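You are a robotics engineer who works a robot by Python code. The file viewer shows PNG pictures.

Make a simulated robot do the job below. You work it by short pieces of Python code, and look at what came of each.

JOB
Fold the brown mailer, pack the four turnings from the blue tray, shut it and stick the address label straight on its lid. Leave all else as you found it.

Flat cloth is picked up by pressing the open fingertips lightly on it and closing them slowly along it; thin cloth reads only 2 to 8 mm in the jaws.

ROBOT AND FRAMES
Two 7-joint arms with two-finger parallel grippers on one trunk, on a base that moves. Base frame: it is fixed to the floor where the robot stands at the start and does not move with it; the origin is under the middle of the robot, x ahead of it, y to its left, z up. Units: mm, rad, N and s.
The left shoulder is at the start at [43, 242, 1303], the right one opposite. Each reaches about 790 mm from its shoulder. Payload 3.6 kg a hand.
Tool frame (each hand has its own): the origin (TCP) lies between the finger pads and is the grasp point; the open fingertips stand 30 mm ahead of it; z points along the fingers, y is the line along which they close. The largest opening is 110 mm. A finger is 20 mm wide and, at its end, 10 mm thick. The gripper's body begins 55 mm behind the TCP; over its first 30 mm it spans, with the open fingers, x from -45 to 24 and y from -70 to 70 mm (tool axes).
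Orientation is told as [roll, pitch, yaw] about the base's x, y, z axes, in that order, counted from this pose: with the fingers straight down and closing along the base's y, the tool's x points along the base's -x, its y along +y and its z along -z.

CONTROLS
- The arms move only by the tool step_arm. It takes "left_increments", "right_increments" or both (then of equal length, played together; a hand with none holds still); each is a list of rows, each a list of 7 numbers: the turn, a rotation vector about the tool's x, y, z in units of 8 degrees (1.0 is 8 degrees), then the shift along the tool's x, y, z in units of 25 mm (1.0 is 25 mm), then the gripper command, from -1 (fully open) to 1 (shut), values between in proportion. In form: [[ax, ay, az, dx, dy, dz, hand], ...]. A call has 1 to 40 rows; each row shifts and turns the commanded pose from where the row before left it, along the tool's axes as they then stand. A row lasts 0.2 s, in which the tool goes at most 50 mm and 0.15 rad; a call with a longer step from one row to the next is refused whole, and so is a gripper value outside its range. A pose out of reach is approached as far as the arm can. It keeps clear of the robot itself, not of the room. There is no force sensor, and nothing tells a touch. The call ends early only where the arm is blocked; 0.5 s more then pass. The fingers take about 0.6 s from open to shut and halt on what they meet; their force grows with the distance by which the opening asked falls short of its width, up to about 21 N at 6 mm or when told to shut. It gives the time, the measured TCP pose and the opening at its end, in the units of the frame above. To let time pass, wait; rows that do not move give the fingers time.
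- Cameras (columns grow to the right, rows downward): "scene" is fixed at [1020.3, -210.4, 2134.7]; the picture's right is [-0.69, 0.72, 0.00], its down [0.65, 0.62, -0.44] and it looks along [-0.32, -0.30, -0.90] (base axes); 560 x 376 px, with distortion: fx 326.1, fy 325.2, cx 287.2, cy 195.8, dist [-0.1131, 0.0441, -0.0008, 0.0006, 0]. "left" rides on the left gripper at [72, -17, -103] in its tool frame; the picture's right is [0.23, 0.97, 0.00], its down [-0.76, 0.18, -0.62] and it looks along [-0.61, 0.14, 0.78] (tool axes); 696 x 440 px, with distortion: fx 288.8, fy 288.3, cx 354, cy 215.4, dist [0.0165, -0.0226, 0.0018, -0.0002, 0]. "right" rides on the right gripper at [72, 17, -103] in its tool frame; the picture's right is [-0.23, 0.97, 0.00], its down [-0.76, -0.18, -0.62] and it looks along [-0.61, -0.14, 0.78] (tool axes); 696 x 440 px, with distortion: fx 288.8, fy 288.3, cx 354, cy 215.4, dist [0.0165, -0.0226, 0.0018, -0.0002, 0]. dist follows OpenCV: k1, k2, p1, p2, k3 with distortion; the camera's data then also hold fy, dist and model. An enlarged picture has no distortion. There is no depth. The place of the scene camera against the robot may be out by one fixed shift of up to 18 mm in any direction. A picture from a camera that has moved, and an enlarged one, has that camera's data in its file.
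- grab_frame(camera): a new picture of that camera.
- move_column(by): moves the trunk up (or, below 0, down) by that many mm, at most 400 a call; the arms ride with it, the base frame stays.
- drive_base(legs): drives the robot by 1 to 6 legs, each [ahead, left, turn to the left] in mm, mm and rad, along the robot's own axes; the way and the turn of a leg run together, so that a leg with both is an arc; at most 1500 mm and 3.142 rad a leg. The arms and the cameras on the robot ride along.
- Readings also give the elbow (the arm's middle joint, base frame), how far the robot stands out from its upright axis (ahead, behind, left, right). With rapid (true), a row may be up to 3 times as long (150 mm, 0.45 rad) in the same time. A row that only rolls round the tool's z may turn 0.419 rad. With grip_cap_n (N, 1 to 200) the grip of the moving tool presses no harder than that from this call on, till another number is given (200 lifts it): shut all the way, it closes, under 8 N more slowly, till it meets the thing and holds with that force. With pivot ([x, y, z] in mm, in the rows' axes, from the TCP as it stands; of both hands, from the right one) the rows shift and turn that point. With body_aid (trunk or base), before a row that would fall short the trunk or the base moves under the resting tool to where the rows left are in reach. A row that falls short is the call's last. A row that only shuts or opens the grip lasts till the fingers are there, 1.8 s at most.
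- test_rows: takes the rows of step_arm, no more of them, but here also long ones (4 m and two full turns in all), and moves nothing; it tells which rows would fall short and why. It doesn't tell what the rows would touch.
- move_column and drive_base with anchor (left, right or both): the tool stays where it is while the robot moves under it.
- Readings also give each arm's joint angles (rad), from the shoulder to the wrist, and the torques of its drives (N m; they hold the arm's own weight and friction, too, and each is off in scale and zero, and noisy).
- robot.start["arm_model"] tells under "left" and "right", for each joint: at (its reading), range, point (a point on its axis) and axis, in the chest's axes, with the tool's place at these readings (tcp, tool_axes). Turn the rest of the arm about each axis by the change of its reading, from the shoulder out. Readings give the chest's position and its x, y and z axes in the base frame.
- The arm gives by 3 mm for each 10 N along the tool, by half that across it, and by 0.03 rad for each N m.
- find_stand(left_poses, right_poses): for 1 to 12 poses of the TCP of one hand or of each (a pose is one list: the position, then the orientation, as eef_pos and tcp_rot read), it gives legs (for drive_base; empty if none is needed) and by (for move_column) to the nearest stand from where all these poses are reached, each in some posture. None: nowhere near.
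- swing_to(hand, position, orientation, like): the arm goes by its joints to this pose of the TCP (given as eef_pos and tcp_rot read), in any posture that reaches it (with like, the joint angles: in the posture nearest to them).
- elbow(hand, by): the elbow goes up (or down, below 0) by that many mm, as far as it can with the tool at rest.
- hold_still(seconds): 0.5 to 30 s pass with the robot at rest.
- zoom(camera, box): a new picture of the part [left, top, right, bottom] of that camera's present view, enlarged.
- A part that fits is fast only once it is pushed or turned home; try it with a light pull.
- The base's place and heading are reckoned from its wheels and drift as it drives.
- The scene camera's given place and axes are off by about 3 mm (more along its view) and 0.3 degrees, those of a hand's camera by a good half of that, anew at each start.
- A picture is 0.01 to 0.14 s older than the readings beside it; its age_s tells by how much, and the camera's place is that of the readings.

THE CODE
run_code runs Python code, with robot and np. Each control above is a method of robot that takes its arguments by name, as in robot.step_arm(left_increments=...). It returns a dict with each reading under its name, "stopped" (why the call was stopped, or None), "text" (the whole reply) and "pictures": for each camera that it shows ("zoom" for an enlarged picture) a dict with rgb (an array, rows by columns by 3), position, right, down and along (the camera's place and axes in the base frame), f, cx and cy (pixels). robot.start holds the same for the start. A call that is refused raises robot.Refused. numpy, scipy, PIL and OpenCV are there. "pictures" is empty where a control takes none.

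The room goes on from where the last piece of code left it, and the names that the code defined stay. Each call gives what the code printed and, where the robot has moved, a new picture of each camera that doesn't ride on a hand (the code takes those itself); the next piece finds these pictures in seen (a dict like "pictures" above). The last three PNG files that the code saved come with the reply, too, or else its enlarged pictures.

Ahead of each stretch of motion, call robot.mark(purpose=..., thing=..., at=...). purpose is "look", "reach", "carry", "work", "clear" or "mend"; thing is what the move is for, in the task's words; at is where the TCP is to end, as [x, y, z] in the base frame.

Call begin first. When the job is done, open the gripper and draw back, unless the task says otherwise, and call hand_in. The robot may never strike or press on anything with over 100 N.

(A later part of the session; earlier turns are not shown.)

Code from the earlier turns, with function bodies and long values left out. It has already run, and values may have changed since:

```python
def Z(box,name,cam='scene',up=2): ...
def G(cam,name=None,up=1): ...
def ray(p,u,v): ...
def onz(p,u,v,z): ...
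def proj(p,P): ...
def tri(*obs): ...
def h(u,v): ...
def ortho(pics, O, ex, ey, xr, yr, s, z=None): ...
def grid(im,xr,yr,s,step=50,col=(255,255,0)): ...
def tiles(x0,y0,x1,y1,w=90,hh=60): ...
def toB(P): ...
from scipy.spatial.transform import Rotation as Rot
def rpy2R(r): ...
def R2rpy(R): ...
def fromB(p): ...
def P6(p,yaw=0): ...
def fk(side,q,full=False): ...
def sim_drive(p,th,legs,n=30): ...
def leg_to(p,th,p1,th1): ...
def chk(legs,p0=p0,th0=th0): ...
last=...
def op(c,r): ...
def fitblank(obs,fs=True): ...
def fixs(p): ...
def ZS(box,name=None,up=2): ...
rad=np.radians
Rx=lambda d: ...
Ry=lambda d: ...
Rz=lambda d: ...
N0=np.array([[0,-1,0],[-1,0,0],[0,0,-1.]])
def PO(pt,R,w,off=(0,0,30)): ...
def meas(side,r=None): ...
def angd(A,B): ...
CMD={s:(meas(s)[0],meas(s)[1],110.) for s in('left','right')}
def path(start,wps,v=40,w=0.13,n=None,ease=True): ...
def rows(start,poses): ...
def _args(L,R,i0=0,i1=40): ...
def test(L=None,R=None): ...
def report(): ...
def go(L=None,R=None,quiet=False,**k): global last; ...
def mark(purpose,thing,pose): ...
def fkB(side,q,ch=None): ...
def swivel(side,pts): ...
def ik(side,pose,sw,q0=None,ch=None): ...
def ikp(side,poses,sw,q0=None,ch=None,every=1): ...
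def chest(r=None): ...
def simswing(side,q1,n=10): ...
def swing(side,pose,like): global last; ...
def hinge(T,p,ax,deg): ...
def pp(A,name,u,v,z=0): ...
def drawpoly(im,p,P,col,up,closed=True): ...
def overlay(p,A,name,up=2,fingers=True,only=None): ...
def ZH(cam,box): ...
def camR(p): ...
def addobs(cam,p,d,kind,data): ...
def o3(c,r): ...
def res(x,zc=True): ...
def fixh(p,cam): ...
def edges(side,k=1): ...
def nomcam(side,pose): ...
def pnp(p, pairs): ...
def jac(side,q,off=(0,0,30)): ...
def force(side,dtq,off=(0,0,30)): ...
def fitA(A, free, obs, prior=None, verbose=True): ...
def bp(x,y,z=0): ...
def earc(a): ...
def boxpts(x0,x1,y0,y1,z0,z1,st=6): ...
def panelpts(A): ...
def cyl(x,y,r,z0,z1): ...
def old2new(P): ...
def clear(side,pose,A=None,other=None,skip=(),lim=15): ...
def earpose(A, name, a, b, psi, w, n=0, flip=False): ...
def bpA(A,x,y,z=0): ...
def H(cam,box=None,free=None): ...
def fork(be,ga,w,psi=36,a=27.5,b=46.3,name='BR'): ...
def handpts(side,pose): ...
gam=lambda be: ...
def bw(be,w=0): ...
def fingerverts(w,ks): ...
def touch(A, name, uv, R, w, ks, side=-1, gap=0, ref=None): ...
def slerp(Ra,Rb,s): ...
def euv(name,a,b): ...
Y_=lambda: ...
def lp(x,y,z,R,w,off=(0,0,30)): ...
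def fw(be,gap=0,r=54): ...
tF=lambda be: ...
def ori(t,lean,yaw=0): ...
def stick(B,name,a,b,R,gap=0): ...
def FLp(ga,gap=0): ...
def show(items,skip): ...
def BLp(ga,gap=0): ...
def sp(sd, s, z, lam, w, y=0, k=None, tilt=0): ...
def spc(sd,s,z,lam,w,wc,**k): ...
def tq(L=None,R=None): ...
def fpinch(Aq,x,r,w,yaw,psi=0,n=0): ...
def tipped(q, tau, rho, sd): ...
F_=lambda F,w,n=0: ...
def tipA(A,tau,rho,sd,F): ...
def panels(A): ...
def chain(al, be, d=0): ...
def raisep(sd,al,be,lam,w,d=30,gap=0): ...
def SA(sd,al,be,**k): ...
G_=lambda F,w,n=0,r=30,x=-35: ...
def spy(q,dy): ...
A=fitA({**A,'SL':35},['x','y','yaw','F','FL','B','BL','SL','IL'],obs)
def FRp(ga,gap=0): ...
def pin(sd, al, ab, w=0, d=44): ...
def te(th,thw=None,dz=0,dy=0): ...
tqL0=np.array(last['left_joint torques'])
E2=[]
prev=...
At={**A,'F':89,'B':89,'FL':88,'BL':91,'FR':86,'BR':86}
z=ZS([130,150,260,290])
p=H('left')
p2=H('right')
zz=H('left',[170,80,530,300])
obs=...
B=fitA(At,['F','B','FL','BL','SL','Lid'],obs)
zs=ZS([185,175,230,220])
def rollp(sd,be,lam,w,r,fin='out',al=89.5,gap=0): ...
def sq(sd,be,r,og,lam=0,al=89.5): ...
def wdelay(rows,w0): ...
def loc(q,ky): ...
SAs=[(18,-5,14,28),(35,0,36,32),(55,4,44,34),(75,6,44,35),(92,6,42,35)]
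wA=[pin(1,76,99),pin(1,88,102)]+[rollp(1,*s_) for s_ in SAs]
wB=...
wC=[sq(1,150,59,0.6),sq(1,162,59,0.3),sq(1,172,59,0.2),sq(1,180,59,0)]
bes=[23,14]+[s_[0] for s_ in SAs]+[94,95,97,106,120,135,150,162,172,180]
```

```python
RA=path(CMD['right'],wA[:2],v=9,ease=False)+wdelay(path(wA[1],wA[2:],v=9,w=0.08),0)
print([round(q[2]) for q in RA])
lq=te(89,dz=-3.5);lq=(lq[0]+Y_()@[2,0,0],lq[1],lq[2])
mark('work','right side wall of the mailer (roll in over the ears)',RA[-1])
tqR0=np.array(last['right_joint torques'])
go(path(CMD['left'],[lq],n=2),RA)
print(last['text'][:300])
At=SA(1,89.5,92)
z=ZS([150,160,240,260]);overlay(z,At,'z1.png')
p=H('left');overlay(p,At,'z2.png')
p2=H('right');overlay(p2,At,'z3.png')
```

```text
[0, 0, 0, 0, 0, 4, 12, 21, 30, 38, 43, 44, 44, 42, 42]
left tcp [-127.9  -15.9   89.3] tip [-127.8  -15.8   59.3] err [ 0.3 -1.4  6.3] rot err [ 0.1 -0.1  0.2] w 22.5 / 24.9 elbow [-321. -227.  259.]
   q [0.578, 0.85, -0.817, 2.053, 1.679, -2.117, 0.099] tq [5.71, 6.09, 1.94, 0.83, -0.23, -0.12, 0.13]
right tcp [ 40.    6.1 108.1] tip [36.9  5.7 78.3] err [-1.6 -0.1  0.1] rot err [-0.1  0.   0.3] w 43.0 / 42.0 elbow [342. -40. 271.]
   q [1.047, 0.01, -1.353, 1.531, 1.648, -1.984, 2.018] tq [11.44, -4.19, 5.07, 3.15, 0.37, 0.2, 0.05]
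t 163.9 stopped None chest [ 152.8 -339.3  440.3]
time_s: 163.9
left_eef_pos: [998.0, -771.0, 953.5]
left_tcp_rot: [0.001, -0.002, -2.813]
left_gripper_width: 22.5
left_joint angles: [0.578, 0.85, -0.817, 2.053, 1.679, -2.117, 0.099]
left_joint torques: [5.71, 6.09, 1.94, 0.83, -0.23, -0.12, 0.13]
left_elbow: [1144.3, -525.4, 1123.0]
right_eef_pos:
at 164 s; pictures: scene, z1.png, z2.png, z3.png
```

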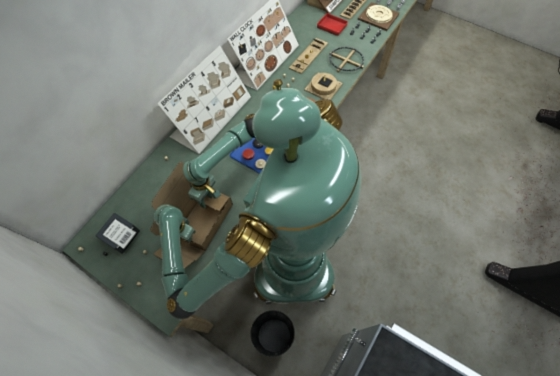

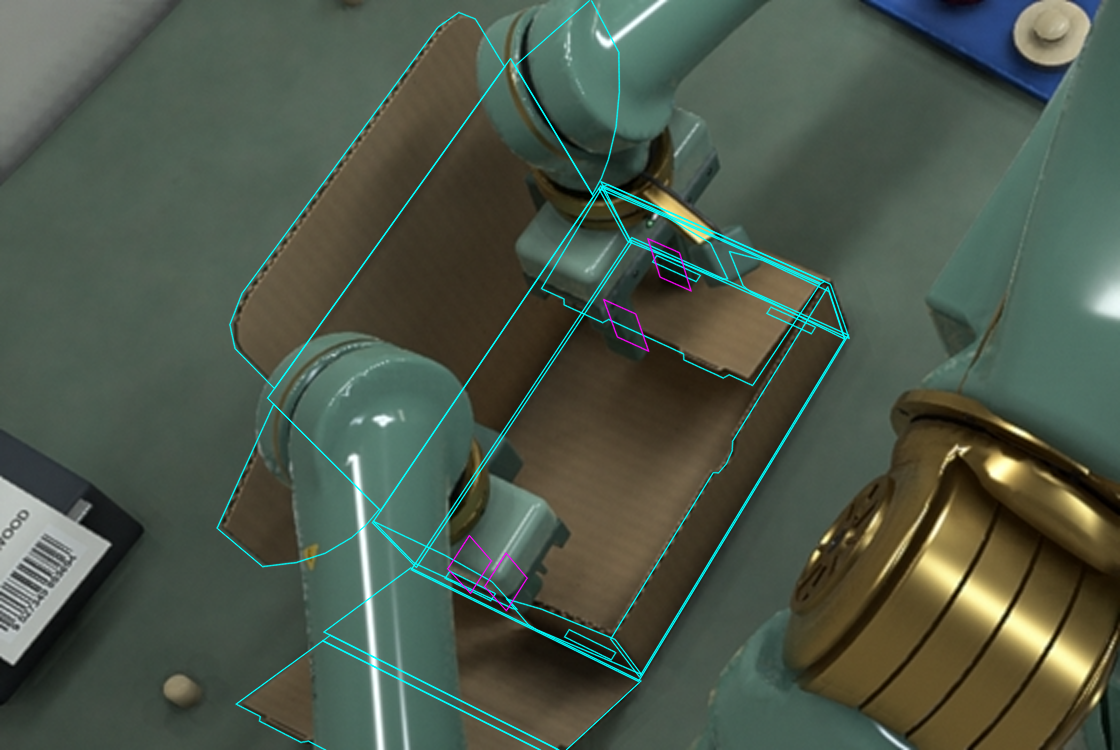

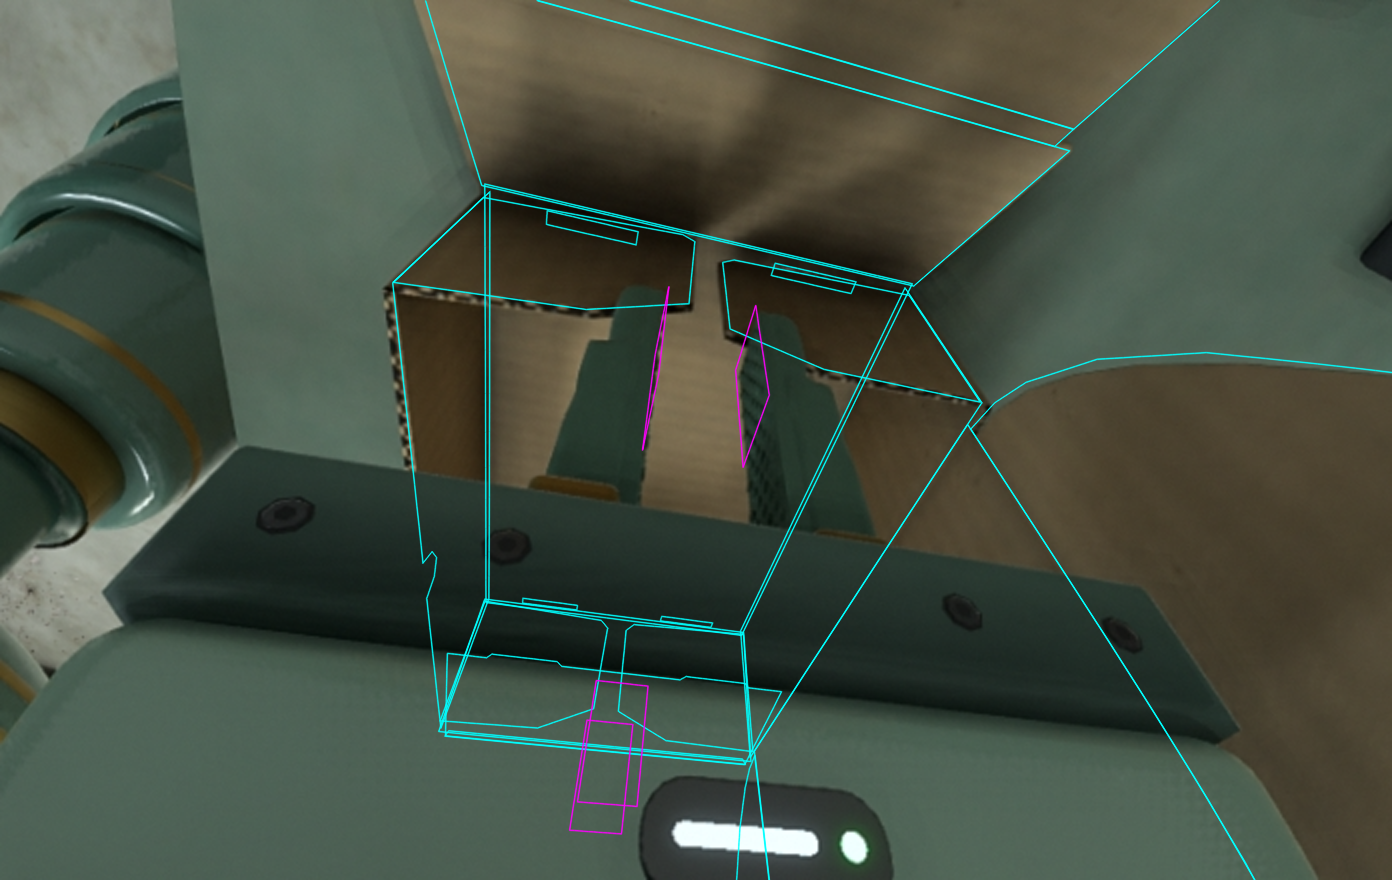

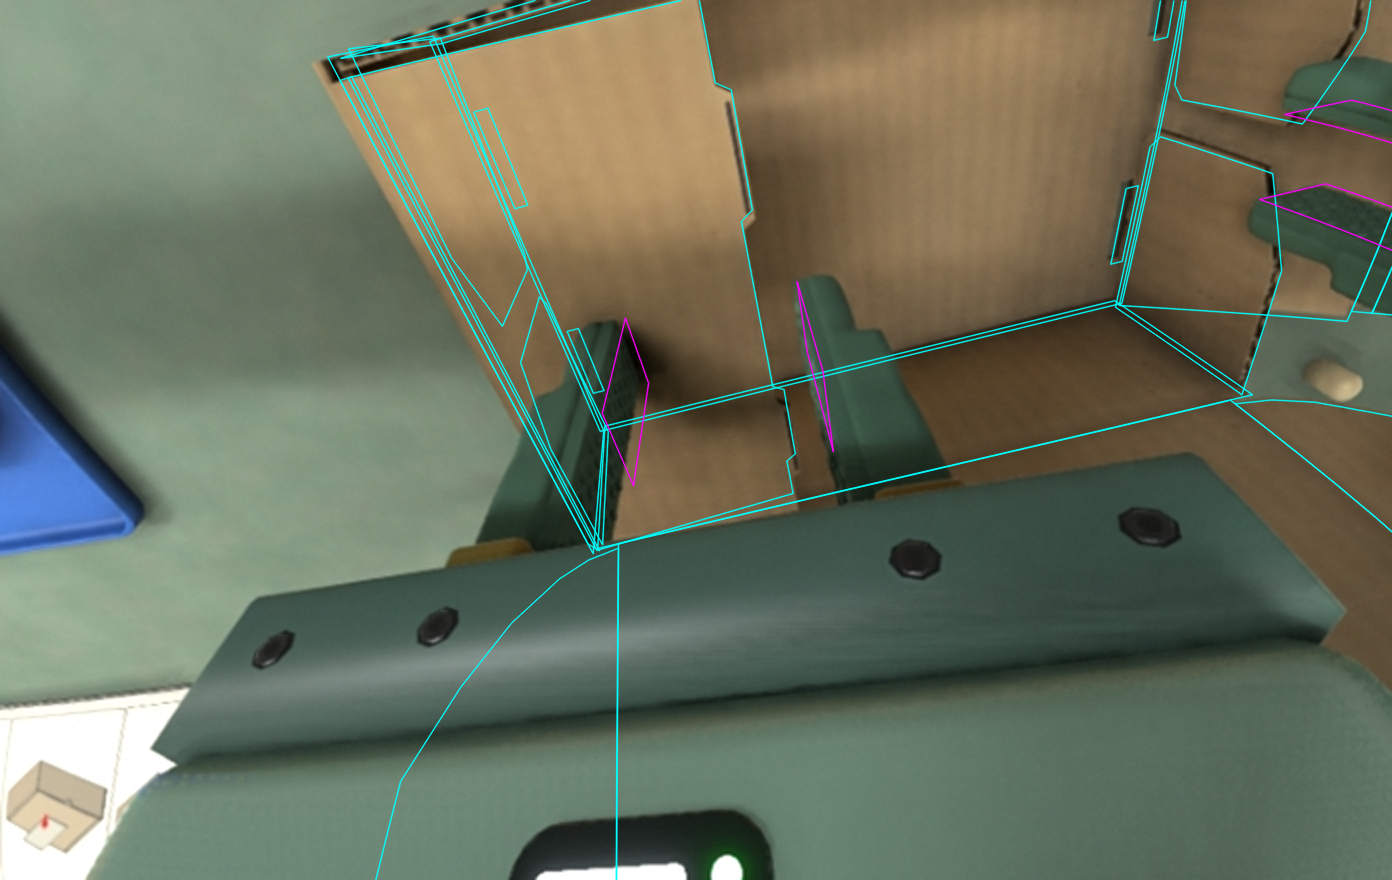

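```python
zz=ZS([190,180,225,215]);overlay(zz,At,'z1.png')
z2=H('right',[130,0,450,280]);overlay(z2,At,'z2.png')
edges('right',-1)
```

```text
right pad edge [58.1  8.4 76. ] back corner [68.   9.6 75. ] other [15.7  3.  80.5]
at 164 s; pictures: z1.png, z2.png
```

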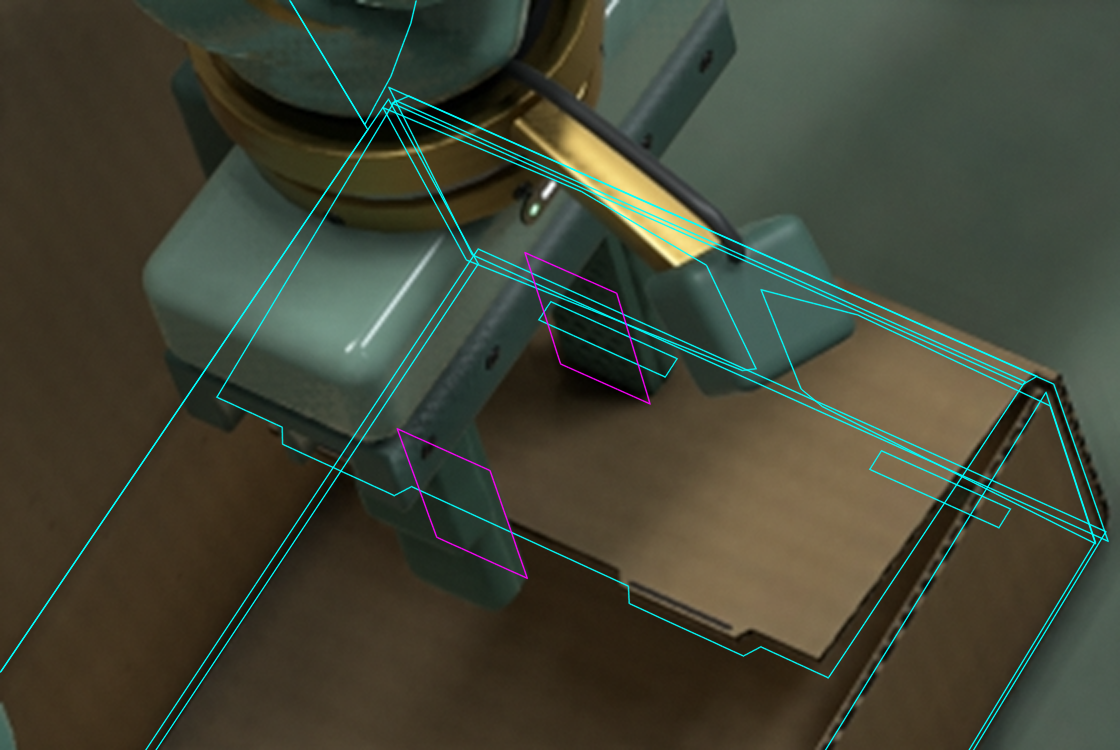

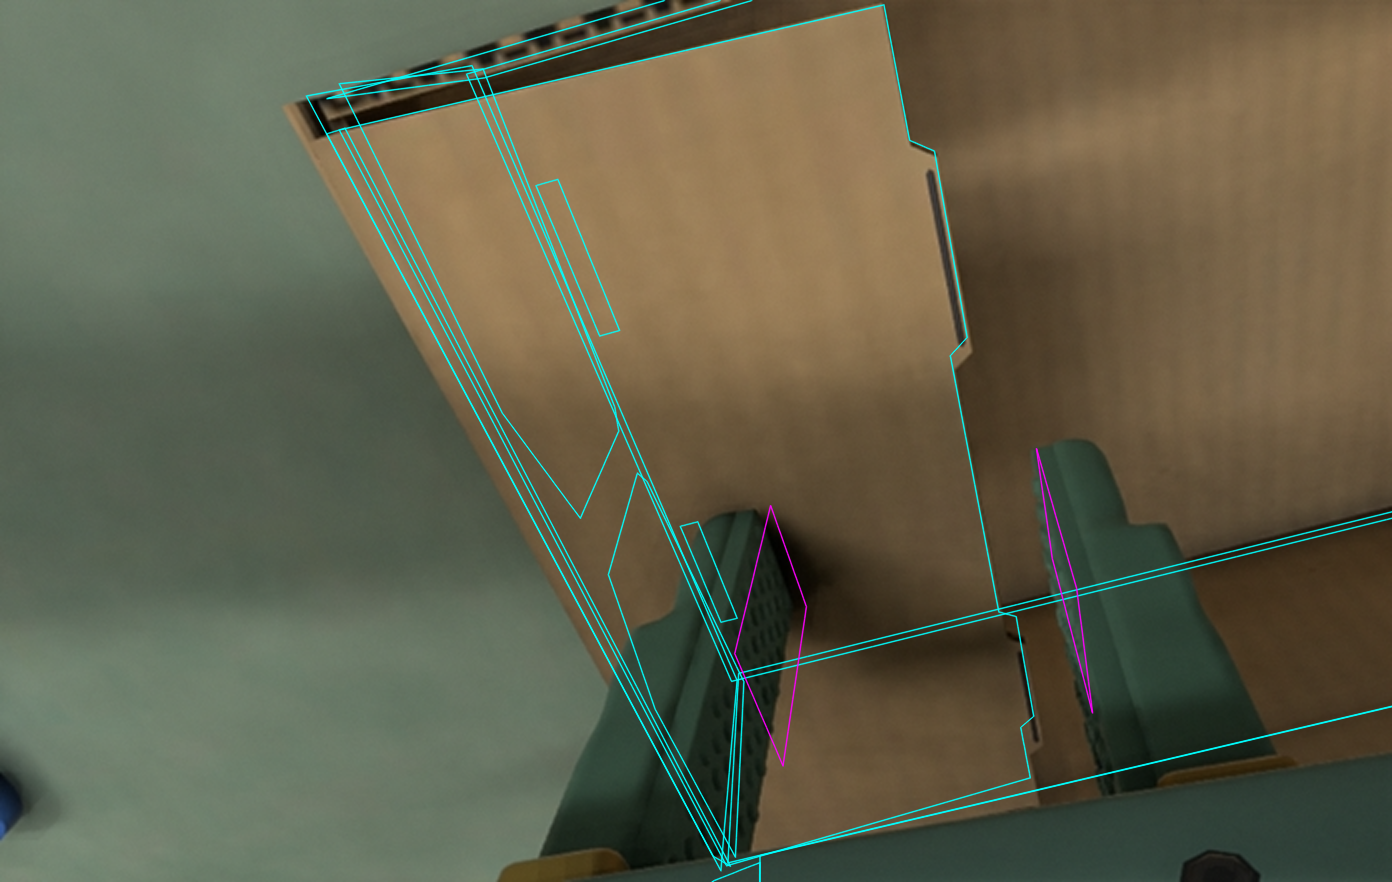

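```python
wB=[rollp(1,97,6,40,35),rollp(1,98,2,14,35),rollp(1,99,-13,14,49,'in'),rollp(1,100,-14,68,50,'in'),sq(1,108,52,9,-6),sq(1,120,55,4),sq(1,135,58,1.5)]
RB_=path(CMD['right'],wB[:1],n=1)+path(wB[0],wB[1:2],n=3,ease=False)+path(wB[1],wB[2:3],n=3,ease=False)+path(wB[2],wB[3:4],n=5,ease=False)+path(wB[3],wB[4:],v=8,w=0.09)
RB_=wdelay(RB_,CMD['right'][2])
for q in RB_: print(loc(q,-1),loc(q,1),round(q[2],1),clear('right',q,None,CMD['left'],lim=15))
print(tq(None,RB_))
```

```text
[77.5  0.  73.5] [35.7  0.  77.9] 42.0 []
[80.9  0.  73.1] [41.   0.  76.3] 40.0 []
[80.9  0.  72.8] [49.6  0.  74.6] 31.3 []
[80.9  0.  72.3] [58.2  0.  73.1] 22.7 []
[76.6  0.  72.1] [62.6 -0.  71.4] 14.0 []
[76.6 -0.  71.9] [62.7 -0.  70. ] 14.0 []
[76.5 -0.  72. ] [62.8 -0.  68.9] 14.0 []
[81.5 -0.  73.2] [67.9 -0.  70. ] 14.0 []
[91.8  0.  75.6] [67.7 -0.  69.8] 24.8 []
[102.1   0.   78. ] [67.5 -0.  69.6] 35.6 []
[112.4   0.   80.5] [67.3 -0.  69.4] 46.4 []
[122.6   0.   83. ] [67.1  0.  69.1] 57.2 []
[128.1   0.   80.3] [61.5 -0.  66.3] 68.0 []
[127.6  -0.   72.1] [60.8  0.  63.1] 67.5 []
[126.4  -0.   64. ] [60.3 -0.  58.8] 66.4 []
[124.7   0.   55.7] [60.3 -0.  53.6] 64.4 []
[123.   0.  48.] [61.1 -0.  48. ] 61.9 []
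[122.3   0.   41.5] [63.1 -0.  41.5] 59.2 []
[121.    0.   36.9] [65.4 -0.  36.9] 55.5 []
[119.9   0.   34.9] [66.9 -0.  34.9] 53.0 []
[119.4   0.   34.9] [67.5 -0.  34.9] 51.9 []
every row is in reach
at 164 s; pictures: scene
```

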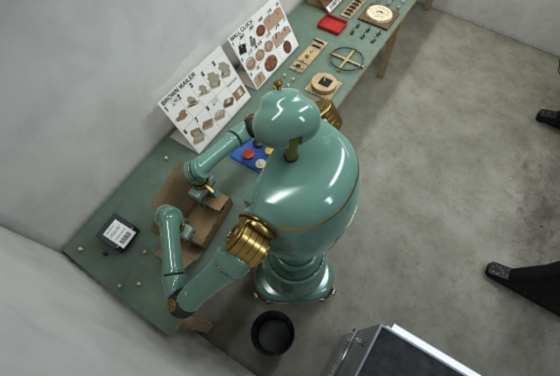

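```python
wB=[rollp(1,97,6,40,35),rollp(1,98,0,14,35),rollp(1,99,-16,14,49,'in'),rollp(1,100,-18,70,50,'in'),sq(1,108,52,9,-9),sq(1,120,55,4),sq(1,135,58,1.5)]
RB_=path(CMD['right'],wB[:1],n=1)+path(wB[0],wB[1:2],n=3,ease=False)+path(wB[1],wB[2:3],n=3,ease=False)+path(wB[2],wB[3:4],n=5,ease=False)+path(wB[3],wB[4:],v=8,w=0.09)
RB_=wdelay(RB_,CMD['right'][2])
print([clear('right',q,None,CMD['left'],lim=15) for q in RB_[5:13]],tq(None,RB_))
go(None,RB_)
At=SA(1,89.5,135)
z=ZS([150,160,240,260]);overlay(z,At,'z1.png')
p2=H('right');overlay(p2,At,'z3.png')
```

```text
[[], ['wrist-otherhand 15'], ['wrist-otherhand 18'], ['wrist-otherhand 21'], ['wrist-otherhand 25'], [], [], []] every row is in reach
left tcp [-128.3  -15.9   89.3] tip [-128.3  -15.9   59.3] err [-0.2 -1.4  6.3] rot err [0.1 0.  0.2] w 22.5 / 24.9 elbow [-321. -227.  259.]
   q [0.576, 0.85, -0.817, 2.051, 1.677, -2.117, 0.098] tq [5.46, 5.27, 1.93, 0.98, -0.25, -0.03, 0.09]
right tcp [74.8 10.6 64.9] tip [74.6 10.3 34.9] err [-1.   0.2 -0. ] rot err [-0.5  0.2  0.1] w 52.3 / 51.9 elbow [360. -46. 259.]
   q [0.998, 0.058, -1.405, 1.499, 1.595, -1.988, 1.983] tq [12.88, -2.75, 5.74, 2.21, -0.23, -0.37, -0.03]
t 169.0 stopped None chest [ 152.6 -339.6  440.8]
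at 169 s; pictures: scene, z1.png, z3.png
```

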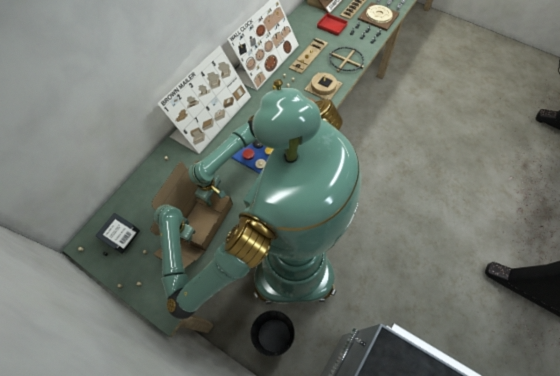

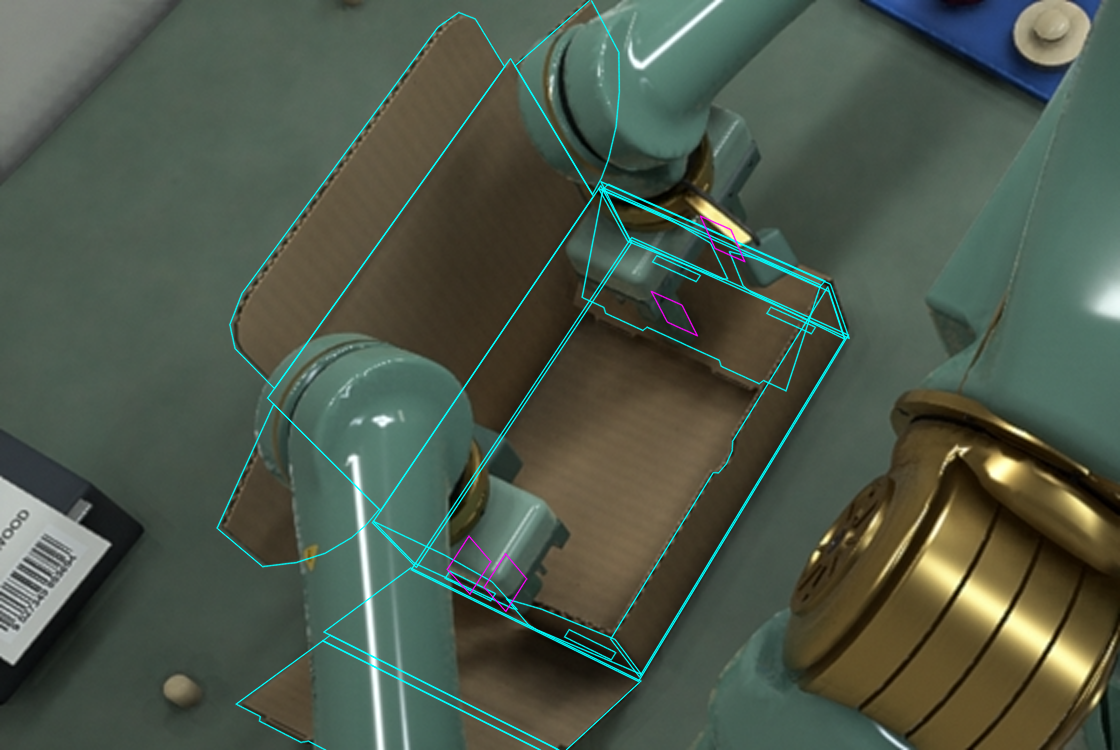

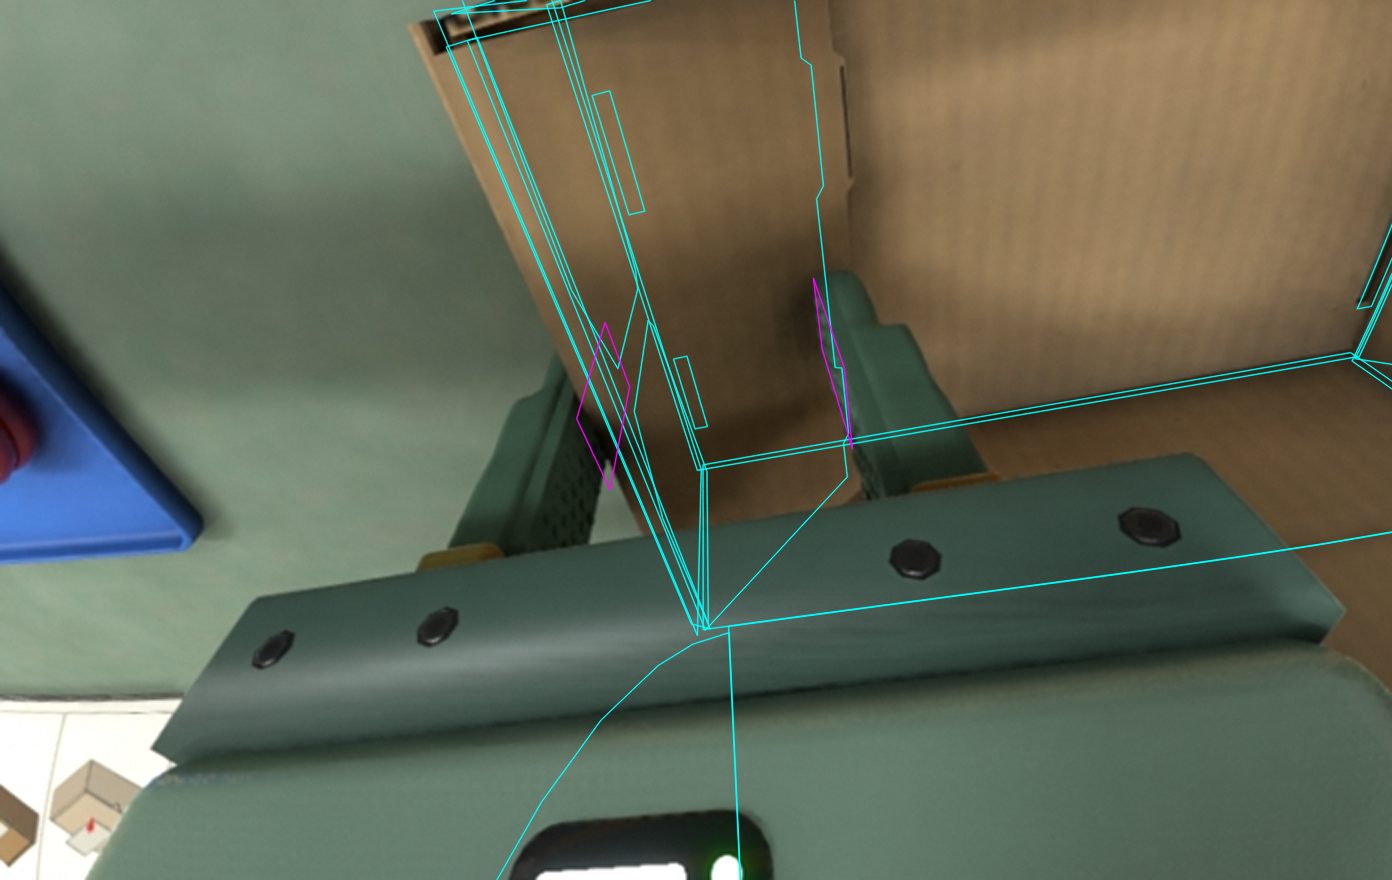

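```python
RC_=path(CMD['right'],[sq(1,150,58,0.8),sq(1,162,58,0.4),sq(1,172,58,0.2),sq(1,180,58,0)],v=4.2,ease=False)
RC_=wdelay(RC_,CMD['right'][2])
RC_+=[(RC_[-1][0],RC_[-1][1],0.)]
print([round(q[2],1) for q in RC_])
go(None,RC_)
print(last['text'][-700:])
At=SA(1,89.5,180)
z=ZS([190,180,225,215]);overlay(z,At,'z1.png')
p2=H('right');overlay(p2,At,'z3.png')
```

```text
[51.9, 48.2, 44.4, 40.6, 35.7, 30.6, 24.6, 18.1, 10.8, 0.0]
left tcp [-129.   -14.4   89. ] tip [-129.   -14.4   59. ] err [-0.9  0.1  6. ] rot err [ 0.1 -0.1  0.2] w 22.5 / 24.9 elbow [-321. -227.  259.]
   q [0.576, 0.85, -0.817, 2.051, 1.677, -2.117, 0.098] tq [5.72, 6.06, 1.75, 1.01, -0.16, -0.12, 0.15]
right tcp [89.2 12.5 49.9] tip [88.4 12.3 19.9] err [-5.5 -0.2  6.3] rot err [-0.4  1.5  0.3] w 22.5 / 0.0 elbow [377. -51. 245.]
   q [0.958, 0.113, -1.4, 1.525, 1.529, -1.925, 1.92] tq [8.15, 3.62, 1.6, 0.09, -0.17, -1.73, -0.02]
t 171.1 stopped None chest [ 150.3 -338.3  438.9]
int torques: [5.72, 6.06, 1.75, 1.01, -0.16, -0.12, 0.15]
left_elbow: [1144.3, -525.4, 1123.0]
right_eef_pos: [791.1, -842.7, 914.1]
right_tcp_rot: [0.027, 0.003, -1.241]
right_gripper_width: 22.5
right_joint angles: [0.958, 0.113, -1.4, 1.525, 1.529, -1.925, 1.92]
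right_joint torques: [8.15, 3.62, 1.6, 0.09, -0.17, -1.73, -0.02]
right_elbow: [496.8, -839.0, 1109.5]
right joints allow a turn about the tool's z of: [1.047, -4.887]
trunk travel left (down, up): [-417.0, 346.0]
robot x, y, heading: [653.9, -490.0, -1.289]
stands out: [433.0, 314.0, 539.0, 309.0]
chest position: [660.4, -511.5, 1303.1]
chest axes: [[0.2803, -0.9579, -0.0623], [0.9597, 0.2809, -0.0004], [0.0179, -0.0597, 0.9981]]
at 171 s; pictures: scene, z1.png, z3.png
```

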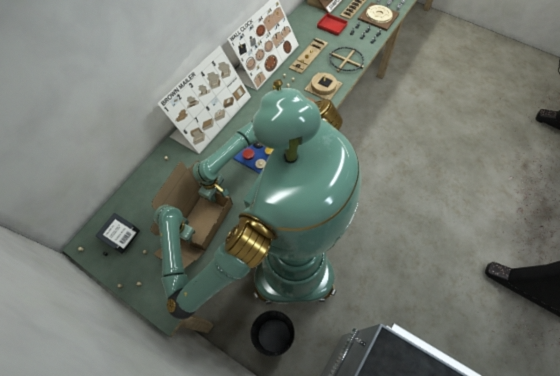

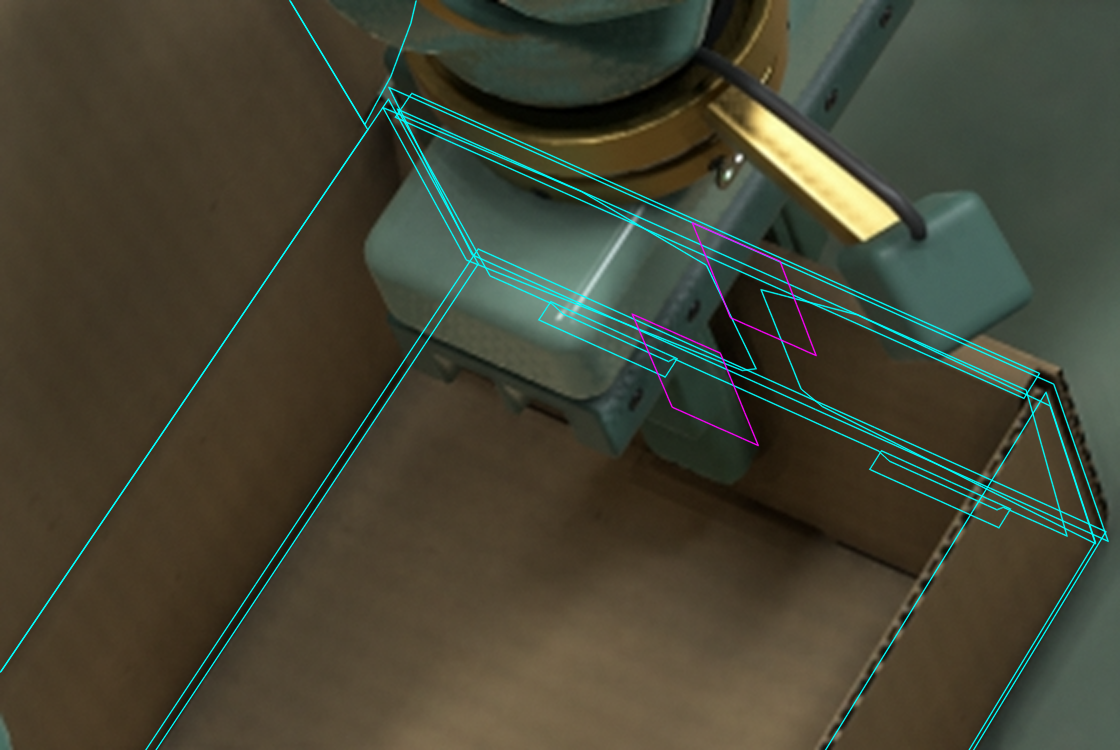

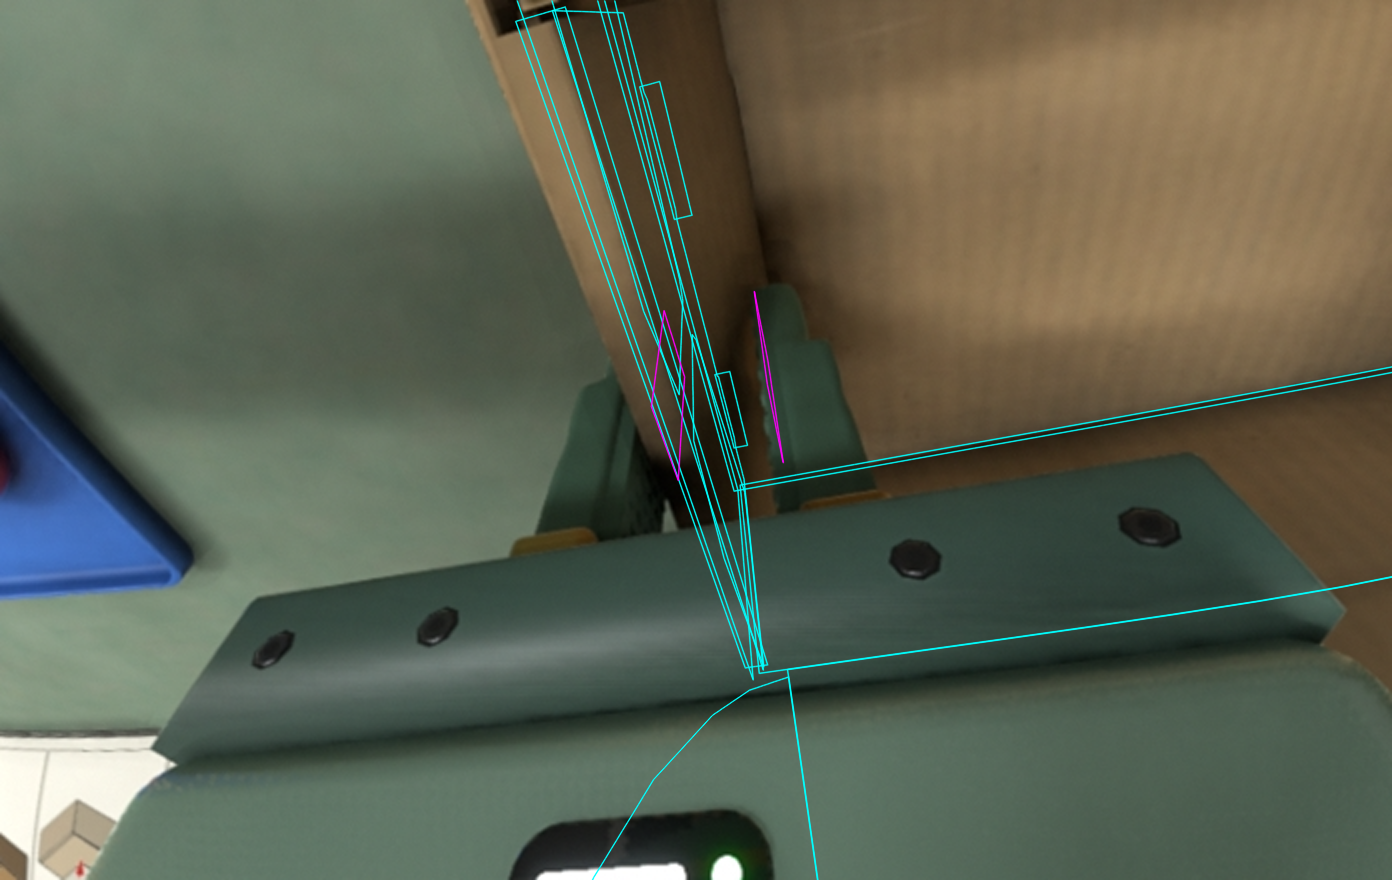

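```python
q=CMD['right']
rows=[(q[0]+Y_()@[-2,0,3.5],q[1],0.),(q[0]+Y_()@[-3,0,6.5],q[1],0.),(q[0]+Y_()@[-3,0,7.5],q[1],0.),(q[0]+Y_()@[-3,0,7.5],q[1],0.)]
go(None,rows)
print([l for l in last['text'].split('\n') if ':' not in l or 'click' in l.lower()])
z=ZS([190,180,225,215]);overlay(z,At,'z1.png')
p2=H('right');overlay(p2,At,'z3.png')
```

```text
Traceback (most recent call last):
  File "code129", line 3, in <module>
    go(None,rows)
    ~~^^^^^^^^^^^
  File "code17", line 64, in go
    kw,end=_args(L,R,i0,i0+40)
           ~~~~~^^^^^^^^^^^^^^
  File "code17", line 50, in _args
    kw[s+'_increments']=rows(CMD[s],seg);end[s]=seg[-1]
                        ~~~~^^^^^^^^^^^^
TypeError: 'list' object is not callable
at 171 s; pictures: none, as the robot has not moved
```

```python
def _rows(start,poses):
    out=[];a=start
    for b in poses:
        rv=Rot.from_matrix(a[1].T@b[1]).as_rotvec()/rad(8);d=a[1].T@(b[0]-a[0])/25
        out.append([float(x) for x in list(rv)+list(d)+[np.clip(1-b[2]/55,-1,1)]]);a=b
    return out
def _args(L,R,i0=0,i1=40):
    n=max(len(L or []),len(R or []));kw={};end={}
    for s,P in(('left',L),('right',R)):
        if P:
            P=list(P)+[P[-1]]*(n-len(P));seg=P[i0:i1]
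            kw[s+'_increments']=_rows(CMD[s],seg);end[s]=seg[-1]
    return kw,end
def sh(q,d,w=None): return (q[0]+Y_()@np.array(d,float),q[1],q[2] if w is None else float(w))
def extra():
    known=('time_s','left','right','trunk','robot x','stands out','chest')
    print('extra:',[l for l in last['text'].split('\n') if not l.startswith(known)])
q=CMD['right'];qsq=q
go(None,[sh(q,[-1.5,0,3.5]),sh(q,[-2,0,6.5]),sh(q,[-2,0,7.5]),sh(q,[-2,0,7.5])]);extra()
z=ZS([190,180,225,215]);overlay(z,At,'z1.png')
p2=H('right');overlay(p2,At,'z3.png')
```

```text
left tcp [-128.5  -14.2   89. ] tip [-128.5  -14.2   59. ] err [-0.3  0.3  6. ] rot err [0.1 0.  0.3] w 22.6 / 24.9 elbow [-321. -227.  259.]
   q [0.576, 0.85, -0.817, 2.051, 1.676, -2.117, 0.098] tq [5.71, 4.83, 2.02, 1.23, -0.1, 0.09, 0.07]
right tcp [92.8 12.7 50.8] tip [92.3 12.5 20.8] err [ 0.   0.3 -0.3] rot err [-0.3  0.8  0.1] w 19.2 / 0.0 elbow [375. -48. 251.]
   q [0.967, 0.11, -1.407, 1.529, 1.546, -1.946, 1.941] tq [13.25, -3.54, 5.74, 2.55, -0.19, -0.29, 0.05]
t 172.8 stopped None chest [ 152.  -339.1  438.7]
extra: []
at 173 s; pictures: scene, z1.png, z3.png
```

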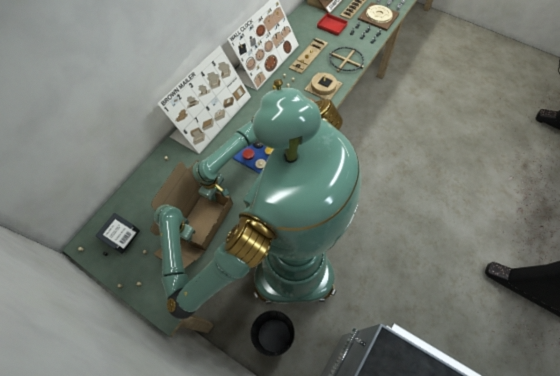

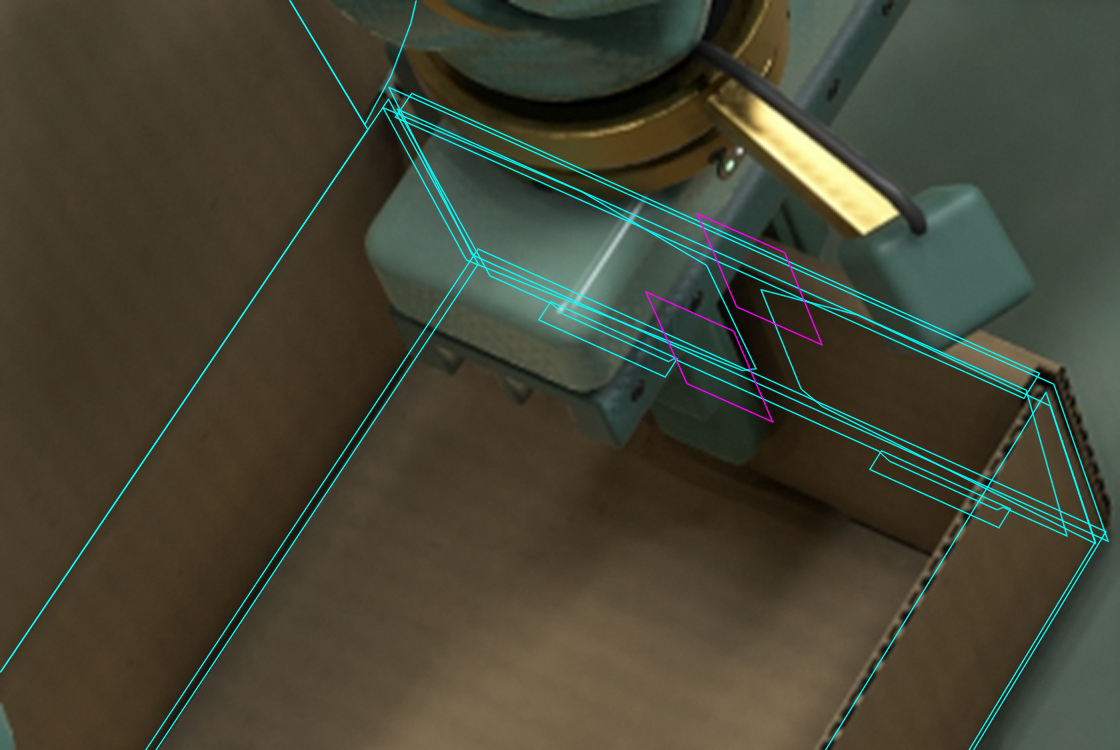

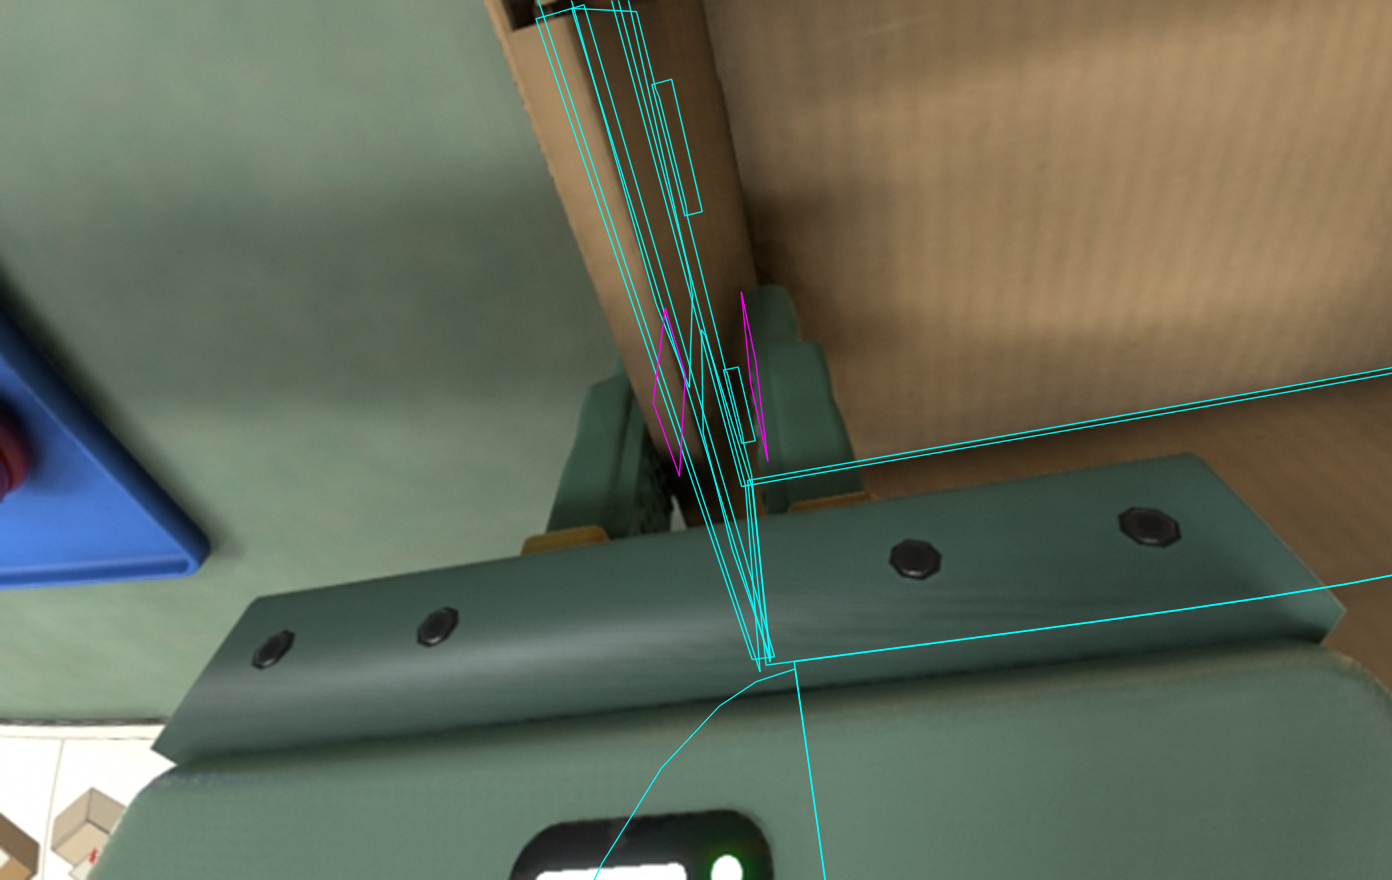

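```python
def rotabout(q,pt,M): return (pt+M@(q[0]-pt),M@q[1],q[2])
q=CMD['right'];pt=q[0]+q[1]@[0,-9.6,30]
rw_=[rotabout(q,pt,Y_()@Ry(a)@Y_().T) for a in(2,4,6,7,7)]
rw_=[sh(r,[d,0,0]) for r,d in zip(rw_,(0.5,1,1.5,2,2))]
go(None,rw_);extra()
z=ZS([190,180,225,215]);overlay(z,At,'z1.png')
p2=H('right');overlay(p2,At,'z3.png')
```

```text
left tcp [-127.8  -14.    88.9] tip [-127.7  -13.9   58.9] err [0.3 0.5 5.9] rot err [ 0.1 -0.1  0.2] w 22.9 / 24.9 elbow [-321. -227.  259.]
   q [0.578, 0.85, -0.817, 2.053, 1.679, -2.117, 0.098] tq [5.47, 5.59, 1.94, 0.55, -0.48, -0.17, 0.08]
right tcp [97.2 13.1 50.4] tip [94.2 12.7 20.6] err [-1.2 -0.  -1.6] rot err [ 0.  -1.2  0.2] w 12.9 / 0.0 elbow [393. -58. 237.]
   q [0.918, 0.169, -1.347, 1.587, 1.497, -1.874, 1.864] tq [12.74, -2.42, 7.25, 4.56, 0.32, 0.61, 0.08]
t 173.9 stopped None chest [ 151.  -338.5  440.3]
extra: []
at 174 s; pictures: scene, z1.png, z3.png
```

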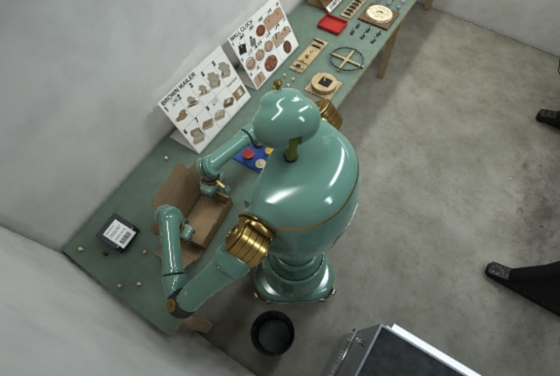

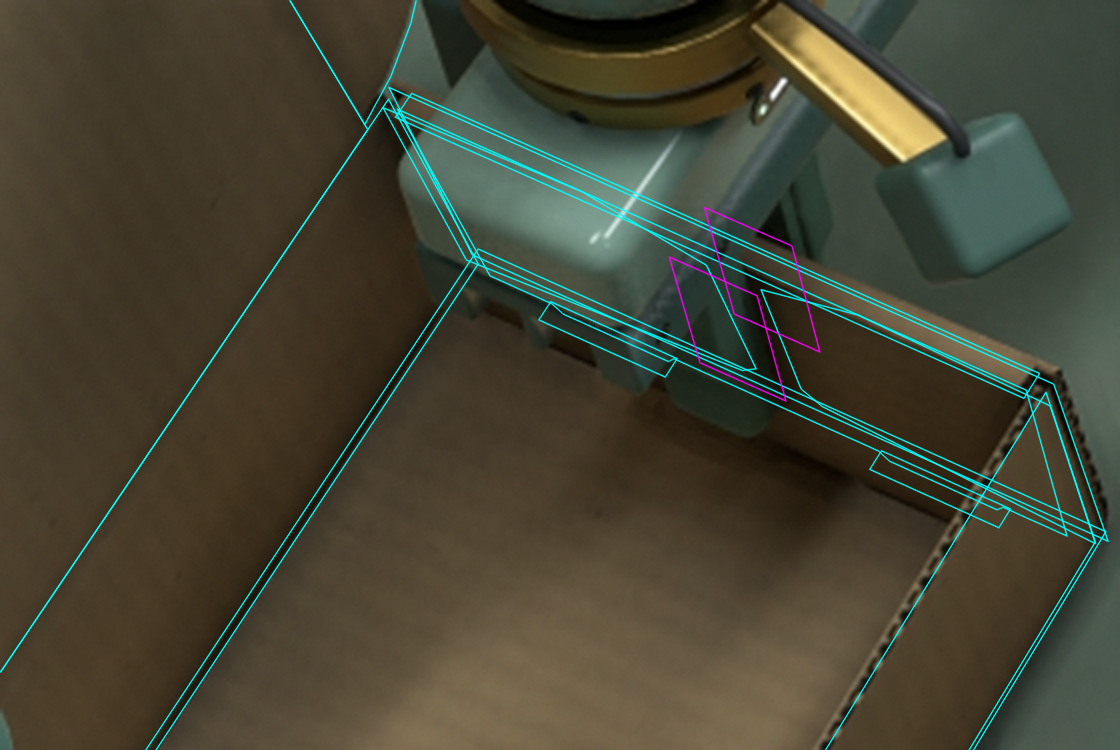

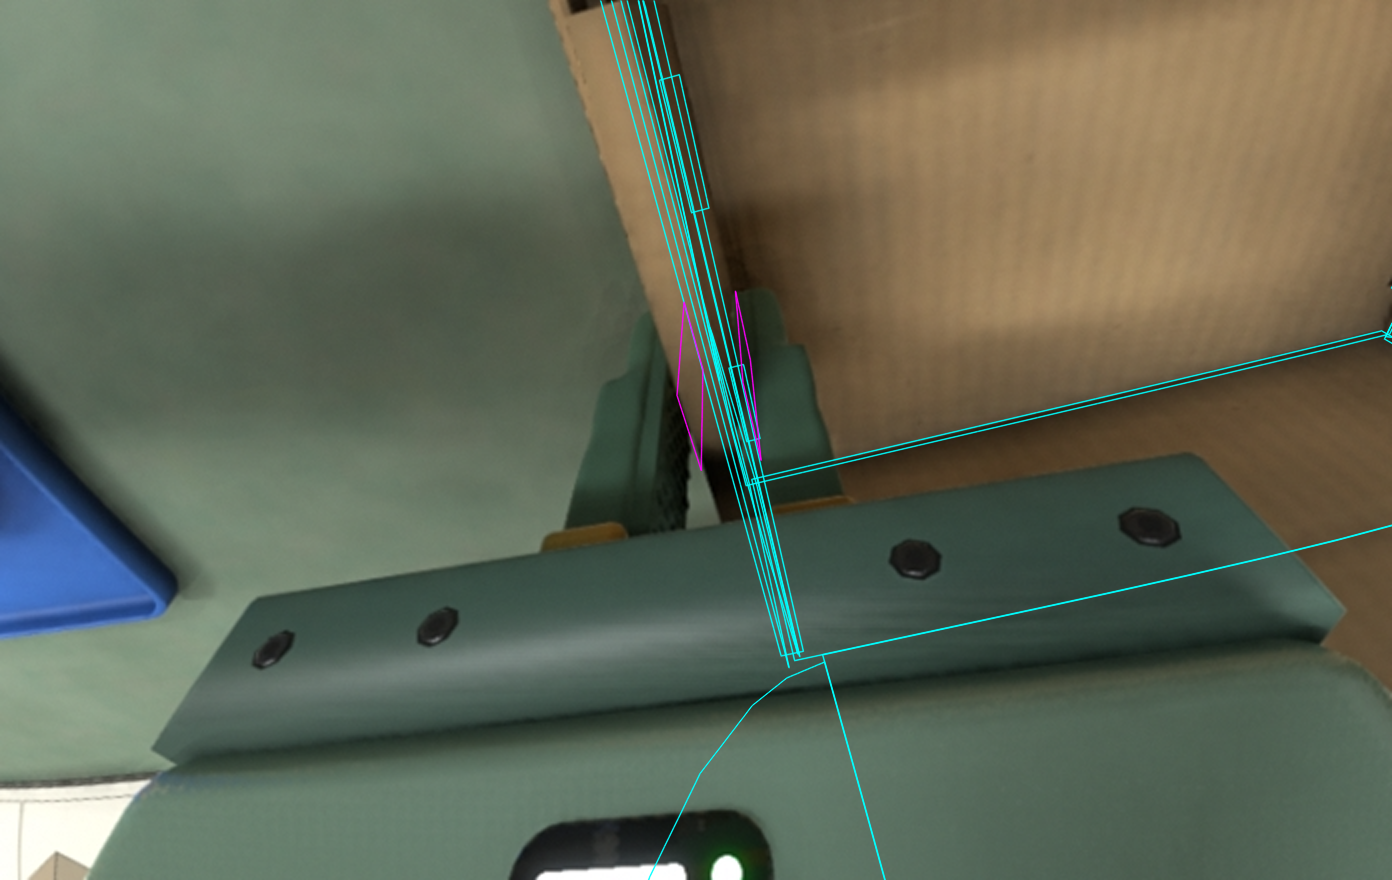

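```python
q0=sh(qsq,[0.8,0,7.5])
rw_=path(CMD['right'],[q0],n=3,ease=False)+[sh(q0,[0,0,-2.5]),sh(q0,[0,0,-5]),sh(q0,[0,0,-6])]
mark('work','right side wall of the mailer (press the tabs home)',rw_[-1])
go(None,rw_);extra()
z=ZS([190,180,225,215]);overlay(z,None,'z1.png',fingers=False)
p2=H('right');overlay(p2,None,'z3.png',fingers=False)
```

```text
left tcp [-127.5  -14.    89. ] tip [-127.6  -13.9   59. ] err [0.6 0.5 6. ] rot err [0.2 0.1 0.2] w 22.7 / 24.9 elbow [-321. -227.  259.]
   q [0.576, 0.85, -0.817, 2.049, 1.674, -2.117, 0.096] tq [4.9, 4.72, 1.74, 1.22, 0.1, 0.18, 0.03]
right tcp [95.5 14.3 49.7] tip [95.5 14.1 19.7] err [0.  1.5 4.6] rot err [-0.2 -0.   0.5] w 8.7 / 0.0 elbow [377. -51. 248.]
   q [0.962, 0.108, -1.398, 1.52, 1.55, -1.97, 1.939] tq [7.6, -4.16, 3.36, 1.32, -0.31, 1.18, -0.04]
t 175.2 stopped None chest [ 154.1 -339.2  440. ]
extra: []
at 175 s; pictures: scene, z1.png, z3.png
```

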